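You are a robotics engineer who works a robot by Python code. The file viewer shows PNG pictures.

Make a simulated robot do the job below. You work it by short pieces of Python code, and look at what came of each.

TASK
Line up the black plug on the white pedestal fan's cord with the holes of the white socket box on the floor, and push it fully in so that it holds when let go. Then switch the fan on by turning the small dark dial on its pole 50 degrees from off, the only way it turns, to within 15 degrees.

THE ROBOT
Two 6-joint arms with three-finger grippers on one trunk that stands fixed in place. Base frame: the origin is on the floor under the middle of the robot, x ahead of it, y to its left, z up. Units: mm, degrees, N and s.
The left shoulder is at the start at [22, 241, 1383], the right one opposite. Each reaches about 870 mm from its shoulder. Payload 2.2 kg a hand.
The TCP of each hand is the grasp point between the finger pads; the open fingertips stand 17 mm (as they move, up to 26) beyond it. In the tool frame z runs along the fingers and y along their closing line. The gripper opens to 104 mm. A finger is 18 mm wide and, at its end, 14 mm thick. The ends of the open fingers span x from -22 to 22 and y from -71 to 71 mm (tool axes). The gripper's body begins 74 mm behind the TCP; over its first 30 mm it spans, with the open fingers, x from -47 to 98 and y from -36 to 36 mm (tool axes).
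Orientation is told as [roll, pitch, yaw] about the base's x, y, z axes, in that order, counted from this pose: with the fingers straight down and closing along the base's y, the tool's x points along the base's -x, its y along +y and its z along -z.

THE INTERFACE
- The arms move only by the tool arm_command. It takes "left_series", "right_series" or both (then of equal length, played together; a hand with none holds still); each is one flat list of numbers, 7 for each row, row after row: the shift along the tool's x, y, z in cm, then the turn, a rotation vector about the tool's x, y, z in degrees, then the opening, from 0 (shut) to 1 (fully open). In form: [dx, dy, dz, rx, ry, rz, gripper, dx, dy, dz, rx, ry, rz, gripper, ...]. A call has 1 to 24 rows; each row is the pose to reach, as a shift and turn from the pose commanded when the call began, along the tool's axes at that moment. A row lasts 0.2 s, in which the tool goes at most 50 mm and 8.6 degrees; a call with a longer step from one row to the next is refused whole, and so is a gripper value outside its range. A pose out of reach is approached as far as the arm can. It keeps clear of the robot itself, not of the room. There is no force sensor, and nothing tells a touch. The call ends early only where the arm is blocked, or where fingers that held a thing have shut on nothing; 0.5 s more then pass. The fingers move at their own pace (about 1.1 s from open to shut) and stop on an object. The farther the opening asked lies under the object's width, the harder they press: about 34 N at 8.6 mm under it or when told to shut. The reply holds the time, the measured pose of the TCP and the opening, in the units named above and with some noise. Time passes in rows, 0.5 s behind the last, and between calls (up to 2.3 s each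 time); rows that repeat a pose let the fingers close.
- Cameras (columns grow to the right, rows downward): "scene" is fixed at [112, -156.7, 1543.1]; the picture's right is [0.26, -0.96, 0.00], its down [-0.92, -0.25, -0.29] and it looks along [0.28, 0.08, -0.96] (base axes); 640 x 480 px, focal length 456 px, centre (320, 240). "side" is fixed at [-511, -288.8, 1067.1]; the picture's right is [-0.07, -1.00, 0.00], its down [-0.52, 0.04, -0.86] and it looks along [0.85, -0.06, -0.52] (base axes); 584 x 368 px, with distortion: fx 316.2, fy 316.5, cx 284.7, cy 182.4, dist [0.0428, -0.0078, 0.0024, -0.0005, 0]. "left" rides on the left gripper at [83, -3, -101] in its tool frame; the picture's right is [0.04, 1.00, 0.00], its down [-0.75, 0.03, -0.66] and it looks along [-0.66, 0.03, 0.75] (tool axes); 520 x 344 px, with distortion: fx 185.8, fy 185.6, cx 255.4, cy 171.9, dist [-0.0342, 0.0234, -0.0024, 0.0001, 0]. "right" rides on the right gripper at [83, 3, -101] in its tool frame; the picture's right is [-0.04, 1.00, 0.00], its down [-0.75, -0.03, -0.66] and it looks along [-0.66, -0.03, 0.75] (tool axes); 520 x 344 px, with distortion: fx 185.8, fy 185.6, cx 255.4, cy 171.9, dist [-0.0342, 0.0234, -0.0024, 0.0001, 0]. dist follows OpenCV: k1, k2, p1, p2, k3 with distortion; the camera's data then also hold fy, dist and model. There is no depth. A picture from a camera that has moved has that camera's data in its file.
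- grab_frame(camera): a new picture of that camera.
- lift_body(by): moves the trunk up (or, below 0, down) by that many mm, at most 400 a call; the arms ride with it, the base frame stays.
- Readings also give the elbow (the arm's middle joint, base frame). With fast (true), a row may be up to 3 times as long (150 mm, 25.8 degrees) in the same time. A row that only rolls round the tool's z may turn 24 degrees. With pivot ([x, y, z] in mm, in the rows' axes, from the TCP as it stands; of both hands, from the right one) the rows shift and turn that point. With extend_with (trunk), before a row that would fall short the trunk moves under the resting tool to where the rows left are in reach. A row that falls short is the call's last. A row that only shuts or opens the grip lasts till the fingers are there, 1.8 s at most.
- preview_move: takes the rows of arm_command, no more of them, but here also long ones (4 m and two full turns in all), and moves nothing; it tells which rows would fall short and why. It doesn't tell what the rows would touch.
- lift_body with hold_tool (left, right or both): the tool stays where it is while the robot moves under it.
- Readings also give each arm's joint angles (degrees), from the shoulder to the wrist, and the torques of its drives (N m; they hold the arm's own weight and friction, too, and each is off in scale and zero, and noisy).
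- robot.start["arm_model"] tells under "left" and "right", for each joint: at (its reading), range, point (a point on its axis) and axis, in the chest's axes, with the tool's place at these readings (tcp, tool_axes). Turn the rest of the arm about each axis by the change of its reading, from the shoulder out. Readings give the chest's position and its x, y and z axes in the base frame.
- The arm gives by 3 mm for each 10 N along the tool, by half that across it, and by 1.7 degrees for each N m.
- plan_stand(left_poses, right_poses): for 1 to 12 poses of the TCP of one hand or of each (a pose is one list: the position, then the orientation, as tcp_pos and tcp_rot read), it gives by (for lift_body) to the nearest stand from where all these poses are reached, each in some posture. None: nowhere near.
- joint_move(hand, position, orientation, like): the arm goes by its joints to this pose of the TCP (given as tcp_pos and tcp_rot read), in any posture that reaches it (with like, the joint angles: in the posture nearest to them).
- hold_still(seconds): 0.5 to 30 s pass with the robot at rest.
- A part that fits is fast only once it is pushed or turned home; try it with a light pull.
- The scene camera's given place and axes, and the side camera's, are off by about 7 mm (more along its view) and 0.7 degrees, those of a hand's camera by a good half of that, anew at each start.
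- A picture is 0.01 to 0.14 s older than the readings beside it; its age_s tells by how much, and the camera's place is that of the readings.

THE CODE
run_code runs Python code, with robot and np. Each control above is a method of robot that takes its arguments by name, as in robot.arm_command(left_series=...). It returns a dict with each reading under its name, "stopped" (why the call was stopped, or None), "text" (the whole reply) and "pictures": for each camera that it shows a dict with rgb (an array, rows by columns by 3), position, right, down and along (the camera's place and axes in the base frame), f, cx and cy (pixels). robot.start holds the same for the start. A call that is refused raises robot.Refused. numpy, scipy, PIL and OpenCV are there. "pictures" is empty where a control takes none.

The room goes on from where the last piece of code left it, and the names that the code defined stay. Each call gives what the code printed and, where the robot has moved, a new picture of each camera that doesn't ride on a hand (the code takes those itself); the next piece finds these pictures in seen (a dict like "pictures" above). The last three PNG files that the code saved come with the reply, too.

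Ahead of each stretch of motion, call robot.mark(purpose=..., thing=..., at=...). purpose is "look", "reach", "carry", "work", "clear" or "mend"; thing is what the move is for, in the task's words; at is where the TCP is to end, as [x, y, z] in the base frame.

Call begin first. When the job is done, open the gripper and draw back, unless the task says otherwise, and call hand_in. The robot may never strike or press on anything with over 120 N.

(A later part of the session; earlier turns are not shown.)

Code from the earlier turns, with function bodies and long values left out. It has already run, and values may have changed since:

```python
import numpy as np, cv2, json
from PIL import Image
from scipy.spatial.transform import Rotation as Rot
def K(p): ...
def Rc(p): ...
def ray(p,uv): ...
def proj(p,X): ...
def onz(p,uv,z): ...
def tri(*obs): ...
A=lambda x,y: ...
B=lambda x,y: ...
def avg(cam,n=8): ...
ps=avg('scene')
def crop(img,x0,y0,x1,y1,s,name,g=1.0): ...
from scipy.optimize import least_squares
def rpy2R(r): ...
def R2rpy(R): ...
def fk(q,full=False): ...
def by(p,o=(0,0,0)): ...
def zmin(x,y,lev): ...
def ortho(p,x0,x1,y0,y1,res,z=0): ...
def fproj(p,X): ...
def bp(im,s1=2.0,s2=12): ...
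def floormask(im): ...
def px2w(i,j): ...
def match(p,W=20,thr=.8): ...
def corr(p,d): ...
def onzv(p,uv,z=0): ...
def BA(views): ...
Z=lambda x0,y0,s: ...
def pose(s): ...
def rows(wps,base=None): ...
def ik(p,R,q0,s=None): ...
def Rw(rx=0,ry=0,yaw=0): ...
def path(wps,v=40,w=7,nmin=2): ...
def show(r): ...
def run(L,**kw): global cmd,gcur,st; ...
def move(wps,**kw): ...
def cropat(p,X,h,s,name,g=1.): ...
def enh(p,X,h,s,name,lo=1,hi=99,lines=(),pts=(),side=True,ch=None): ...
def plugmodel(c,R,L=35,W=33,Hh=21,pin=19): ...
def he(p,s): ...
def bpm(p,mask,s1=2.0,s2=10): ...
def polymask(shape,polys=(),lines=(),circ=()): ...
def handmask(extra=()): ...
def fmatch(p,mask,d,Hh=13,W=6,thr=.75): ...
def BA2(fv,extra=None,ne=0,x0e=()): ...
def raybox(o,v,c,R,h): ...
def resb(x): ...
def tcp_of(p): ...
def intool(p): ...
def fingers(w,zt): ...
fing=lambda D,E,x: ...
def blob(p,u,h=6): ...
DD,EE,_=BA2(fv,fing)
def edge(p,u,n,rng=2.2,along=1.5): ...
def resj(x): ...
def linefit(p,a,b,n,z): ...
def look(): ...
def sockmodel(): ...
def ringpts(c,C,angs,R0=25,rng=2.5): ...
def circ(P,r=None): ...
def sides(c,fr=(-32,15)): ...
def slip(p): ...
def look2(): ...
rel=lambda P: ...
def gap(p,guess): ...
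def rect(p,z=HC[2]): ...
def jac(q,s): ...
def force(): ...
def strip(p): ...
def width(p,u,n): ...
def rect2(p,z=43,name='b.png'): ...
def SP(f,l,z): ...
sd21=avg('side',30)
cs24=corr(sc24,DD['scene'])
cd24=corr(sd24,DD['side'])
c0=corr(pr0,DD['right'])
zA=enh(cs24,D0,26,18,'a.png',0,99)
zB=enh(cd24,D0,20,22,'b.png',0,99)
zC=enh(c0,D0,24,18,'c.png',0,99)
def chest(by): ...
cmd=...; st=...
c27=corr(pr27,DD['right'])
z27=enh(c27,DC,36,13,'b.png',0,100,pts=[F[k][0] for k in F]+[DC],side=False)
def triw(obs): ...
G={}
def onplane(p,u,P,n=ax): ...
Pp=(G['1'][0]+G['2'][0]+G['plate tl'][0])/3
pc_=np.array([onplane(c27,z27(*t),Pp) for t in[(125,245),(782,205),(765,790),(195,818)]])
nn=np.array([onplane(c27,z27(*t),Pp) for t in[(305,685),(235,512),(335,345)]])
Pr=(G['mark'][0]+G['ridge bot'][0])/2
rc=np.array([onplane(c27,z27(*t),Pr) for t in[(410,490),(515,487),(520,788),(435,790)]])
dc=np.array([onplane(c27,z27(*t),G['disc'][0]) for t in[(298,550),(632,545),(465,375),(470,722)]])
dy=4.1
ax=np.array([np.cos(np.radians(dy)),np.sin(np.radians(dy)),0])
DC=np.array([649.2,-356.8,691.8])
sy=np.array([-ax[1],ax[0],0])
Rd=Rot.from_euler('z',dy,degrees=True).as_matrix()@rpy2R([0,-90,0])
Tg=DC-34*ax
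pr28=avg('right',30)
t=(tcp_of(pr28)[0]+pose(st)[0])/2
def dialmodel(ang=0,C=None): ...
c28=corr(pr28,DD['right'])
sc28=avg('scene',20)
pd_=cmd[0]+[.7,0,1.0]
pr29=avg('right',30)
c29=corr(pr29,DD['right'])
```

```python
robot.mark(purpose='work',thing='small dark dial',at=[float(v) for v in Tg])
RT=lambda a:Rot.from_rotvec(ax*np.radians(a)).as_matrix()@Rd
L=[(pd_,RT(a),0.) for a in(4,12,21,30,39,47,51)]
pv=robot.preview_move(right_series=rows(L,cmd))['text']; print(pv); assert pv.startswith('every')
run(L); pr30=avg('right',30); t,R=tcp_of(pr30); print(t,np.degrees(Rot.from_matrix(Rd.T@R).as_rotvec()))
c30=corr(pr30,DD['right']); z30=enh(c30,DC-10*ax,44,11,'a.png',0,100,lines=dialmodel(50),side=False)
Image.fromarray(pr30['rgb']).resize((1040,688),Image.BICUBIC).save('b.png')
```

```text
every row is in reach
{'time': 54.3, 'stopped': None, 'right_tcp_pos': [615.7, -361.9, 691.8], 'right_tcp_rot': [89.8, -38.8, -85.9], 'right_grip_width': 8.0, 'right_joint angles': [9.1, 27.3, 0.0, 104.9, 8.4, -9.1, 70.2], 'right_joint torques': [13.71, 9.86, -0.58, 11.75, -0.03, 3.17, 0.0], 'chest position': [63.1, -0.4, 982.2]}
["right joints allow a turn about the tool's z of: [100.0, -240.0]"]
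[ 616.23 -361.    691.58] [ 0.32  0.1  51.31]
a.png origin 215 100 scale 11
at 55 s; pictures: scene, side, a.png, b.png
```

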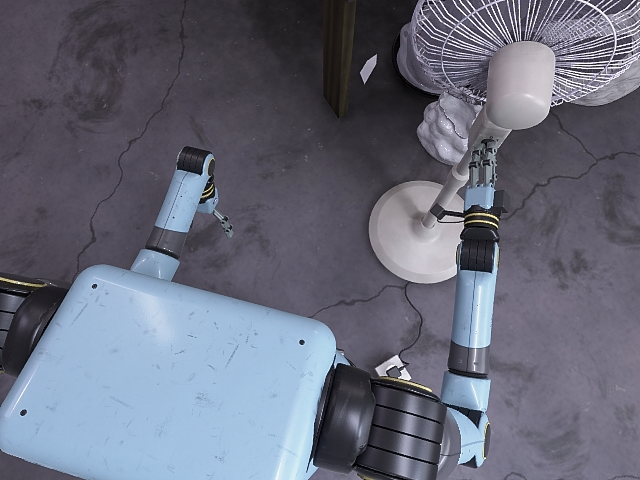

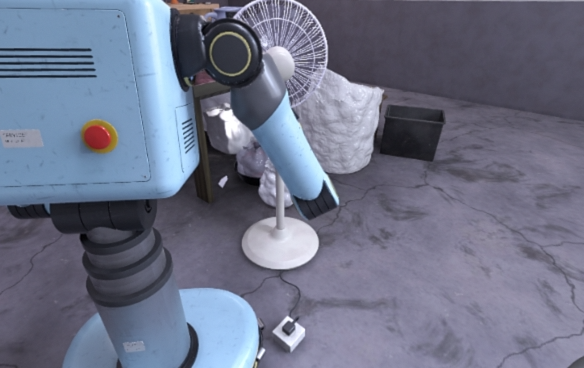

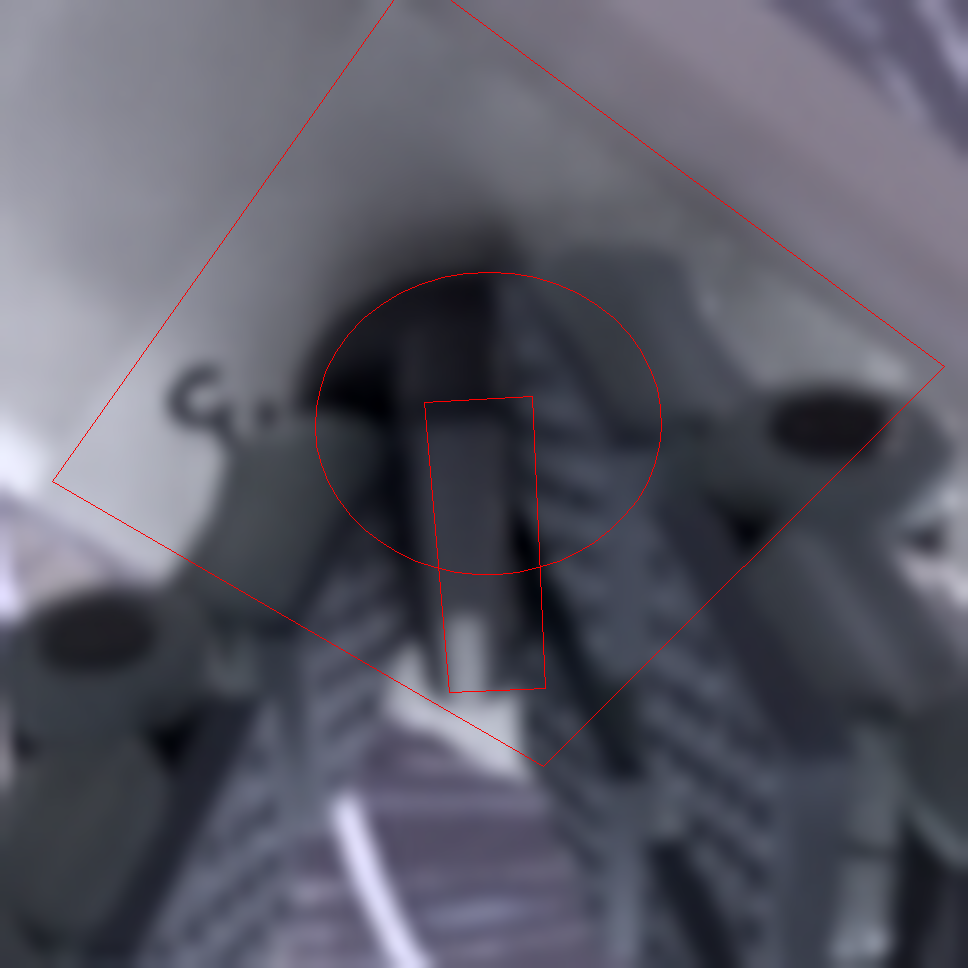

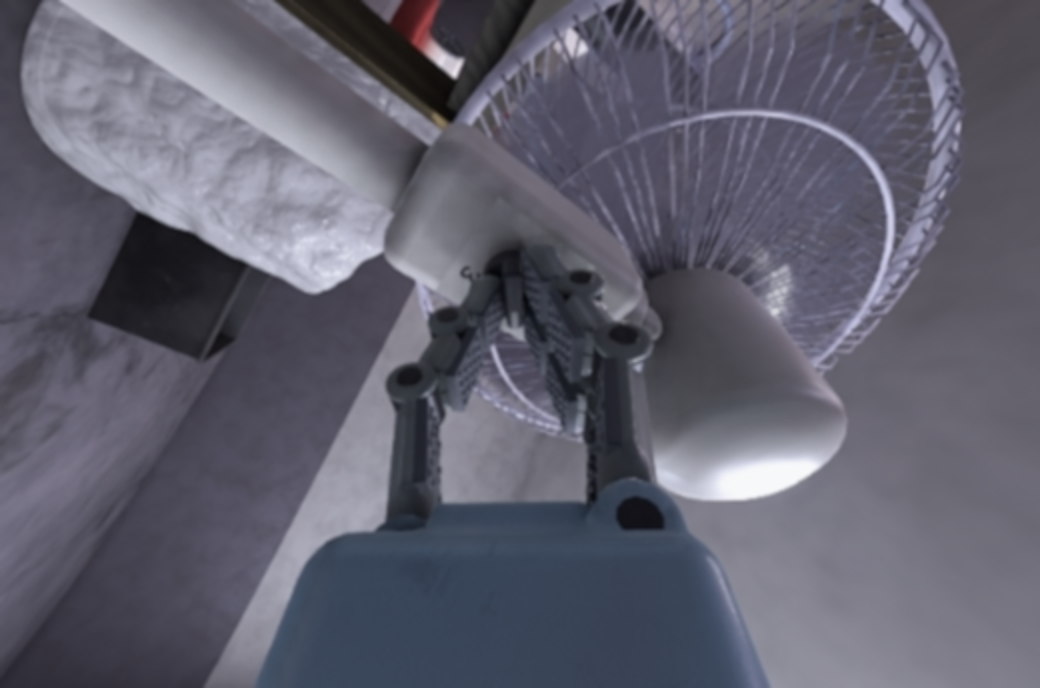

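```python
pe=pd_-110*ax
robot.mark(purpose='clear',thing='small dark dial',at=[float(v) for v in pe])
Re=RT(51)
L=[(pd_,Re,.3)]+[(pd_-d*ax,Re,g) for d,g in((10,.35),(32,.5),(62,.7),(92,.88),(110,1.))]
pv=robot.preview_move(right_series=rows(L,cmd))['text']; print(pv); assert pv.startswith('every')
sA=avg('scene',6)
run(L); pr31=avg('right',30); c31=corr(pr31,DD['right'])
z31=enh(c31,DC-10*ax,24,18,'a.png',0,100,lines=dialmodel(50))
sB=avg('scene',20); sd31=avg('side',30)
up=lambda a,s:cv2.resize(a,None,fx=s,fy=s,interpolation=cv2.INTER_CUBIC)
Image.fromarray(np.vstack([np.hstack([up(a['rgb'][:170,400:640],2.5) for a in r]) for r in((ps,sc28),(sA,sB))])).save('b.png')
Image.fromarray(np.hstack([up(a['rgb'][308:356,268:312],12) for a in(sd21,sd31)])).save('c.png')
```

```text
every row is in reach
{'time': 56.6, 'stopped': None, 'right_tcp_pos': [506.9, -366.1, 694.0], 'right_tcp_rot': [90.1, -38.8, -86.1], 'right_grip_width': 103.8, 'right_joint angles': [-13.3, 41.7, 0.0, 120.2, -65.9, -15.8, 154.1], 'right_joint torques': [5.06, 8.59, -0.61, 7.23, -0.47, -0.3, 0.0], 'chest position': [62.6, -0.3, 982.3]}
["right joints allow a turn about the tool's z of: [20.0, -320.0]"]
a.png origin 231 74 scale 18
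at 58 s; pictures: scene, side, a.png, b.png, c.png
```

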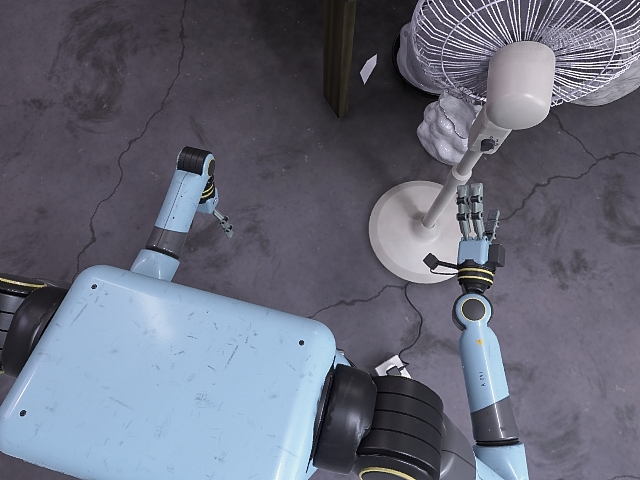

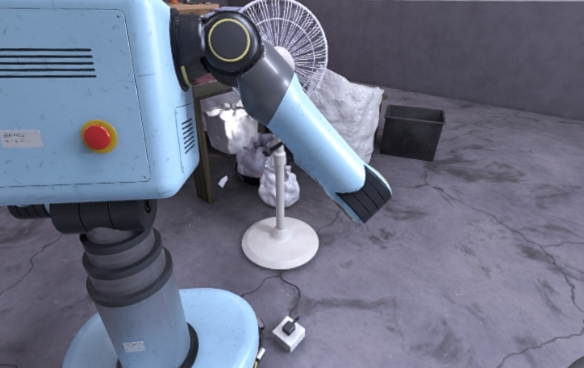

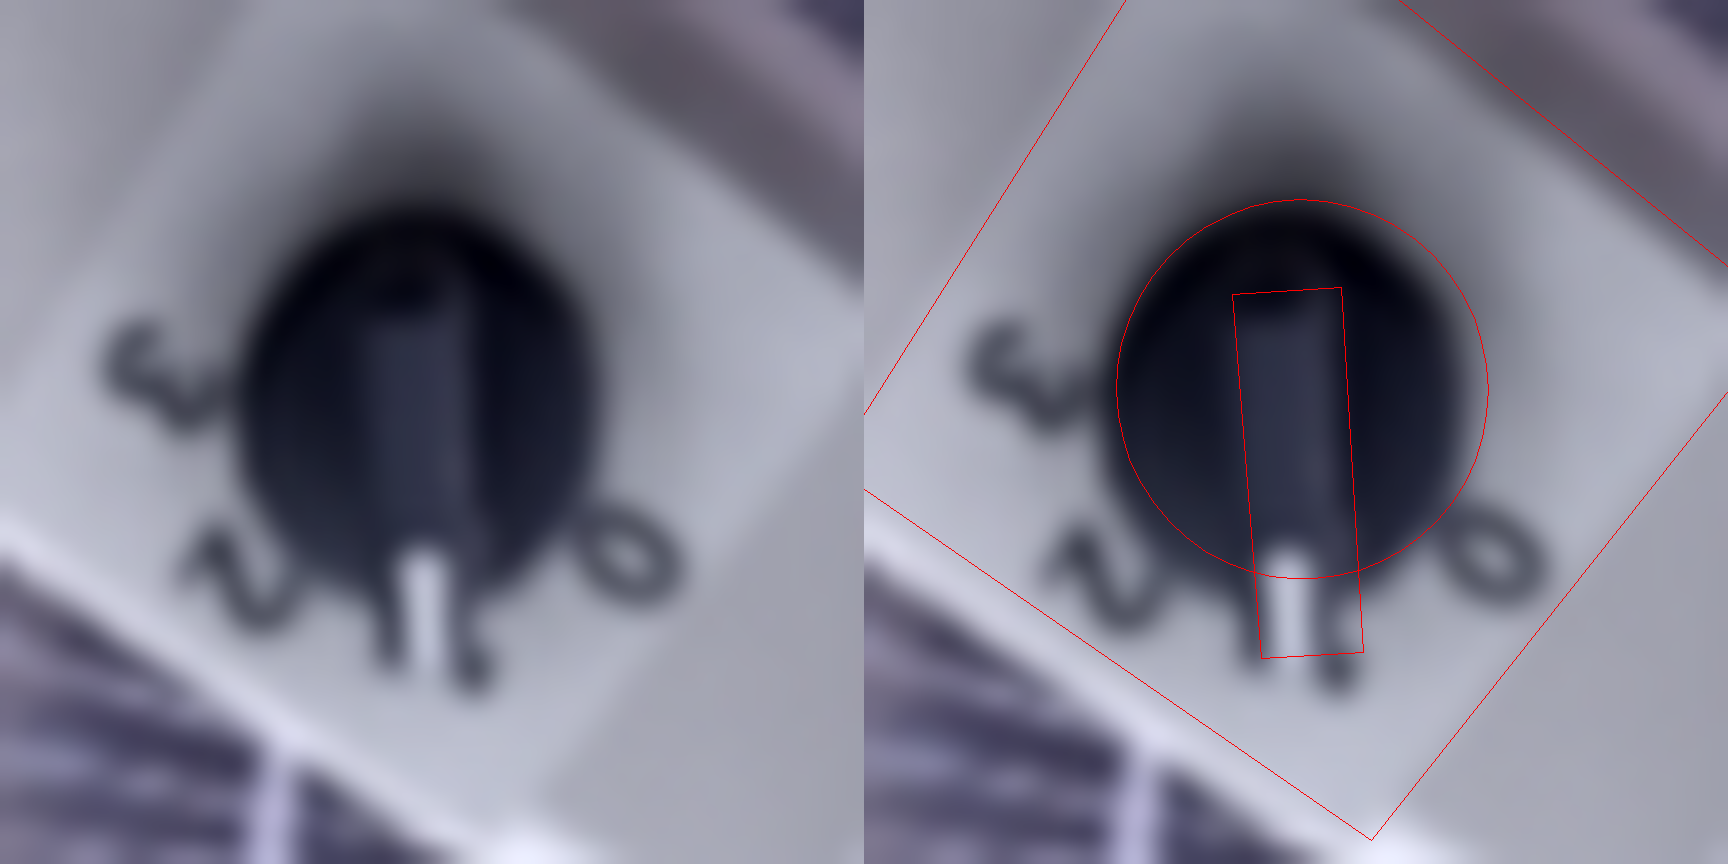

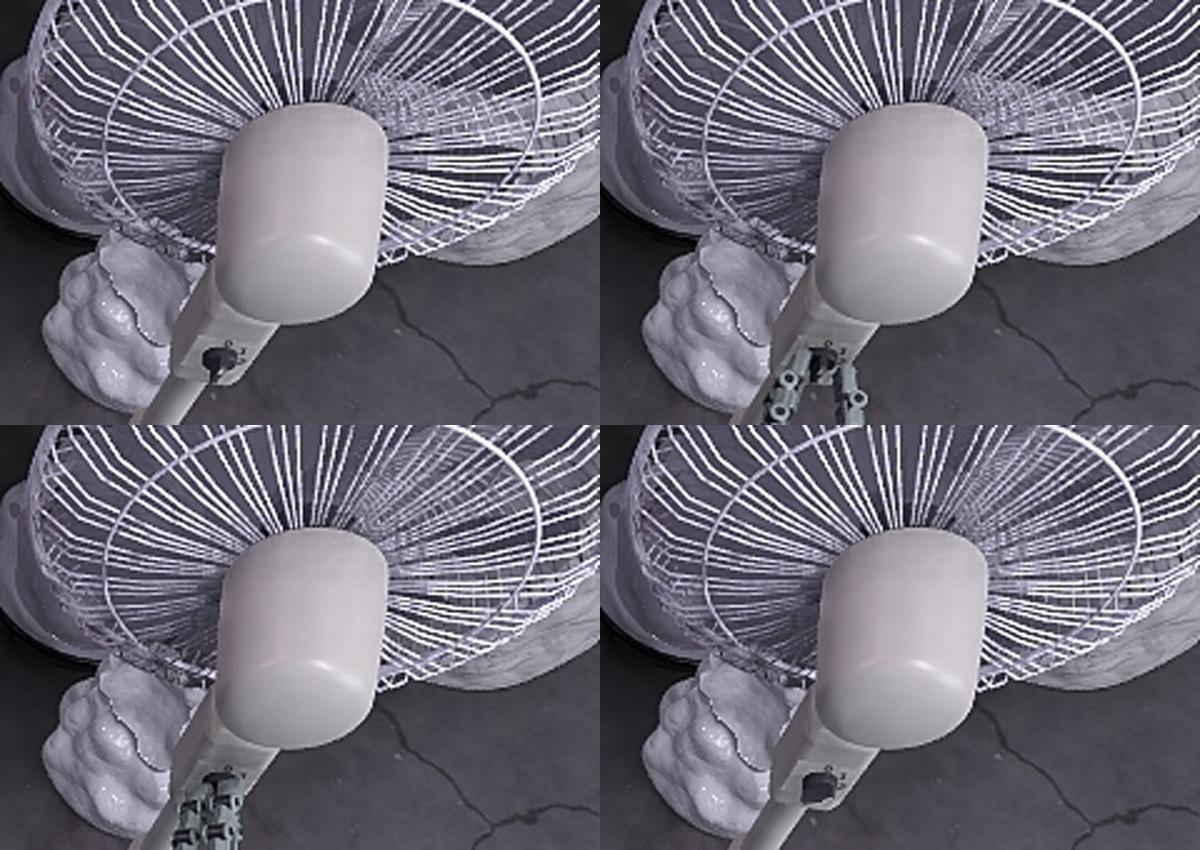

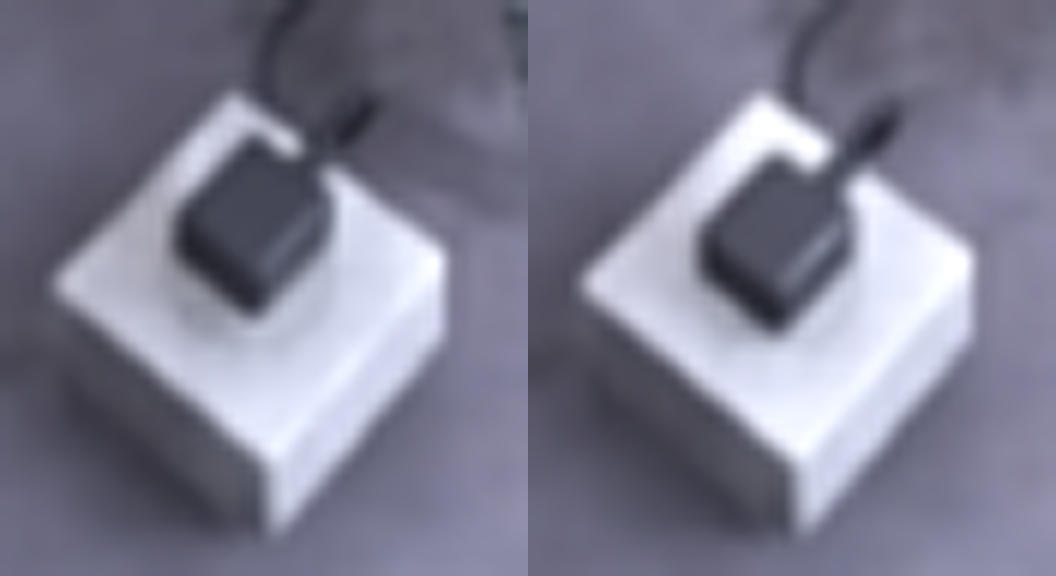

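```python
pr32=avg('right',10)
Image.fromarray(np.hstack([up(a['rgb'][0:200,220:480],2.5) for a in(pr31,pr32)])).save('a.png')
a=onplane(c31,z31(412,325),DC-17.8*ax); b=onplane(c31,z31(428,660),DC-17.8*ax); d=b-a; print('dial angle',np.degrees(np.arctan2(-d@sy,d[2])))
sC=avg('scene',10); print('fan base shift px',cv2.phaseCorrelate(ps['rgb'][176:240,360:424].astype(np.float32).mean(2),sC['rgb'][176:240,360:424].astype(np.float32).mean(2)))
```

```text
dial angle 51.47716583279884
fan base shift px ((-0.022040097581566442, -0.004171295312175971), 1.0009726202115417)
at 60 s; pictures: a.png
```

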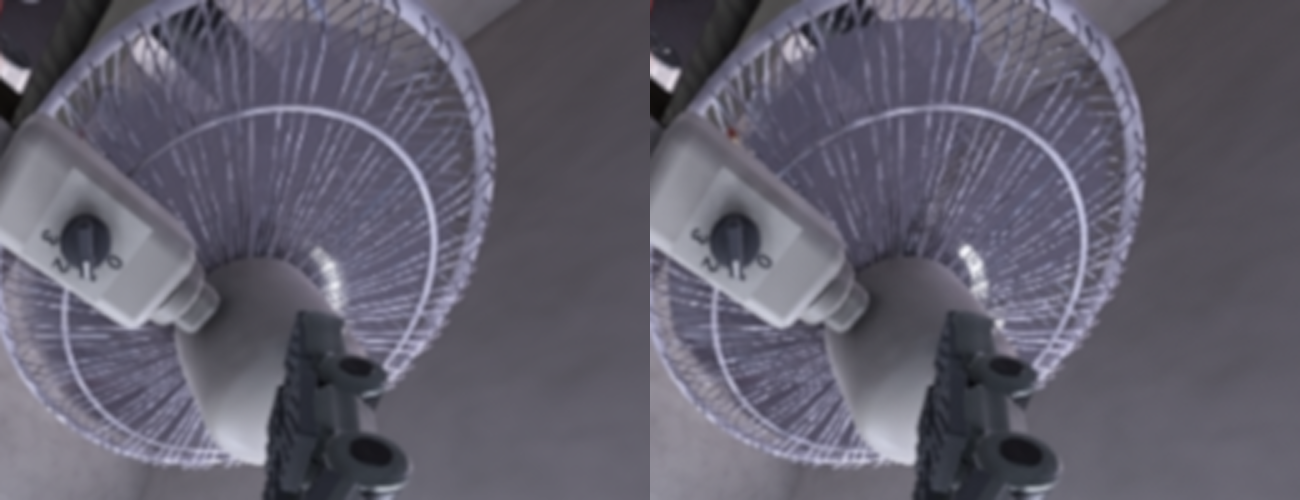

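Request:
hand_in()

```text
Handed in.
```

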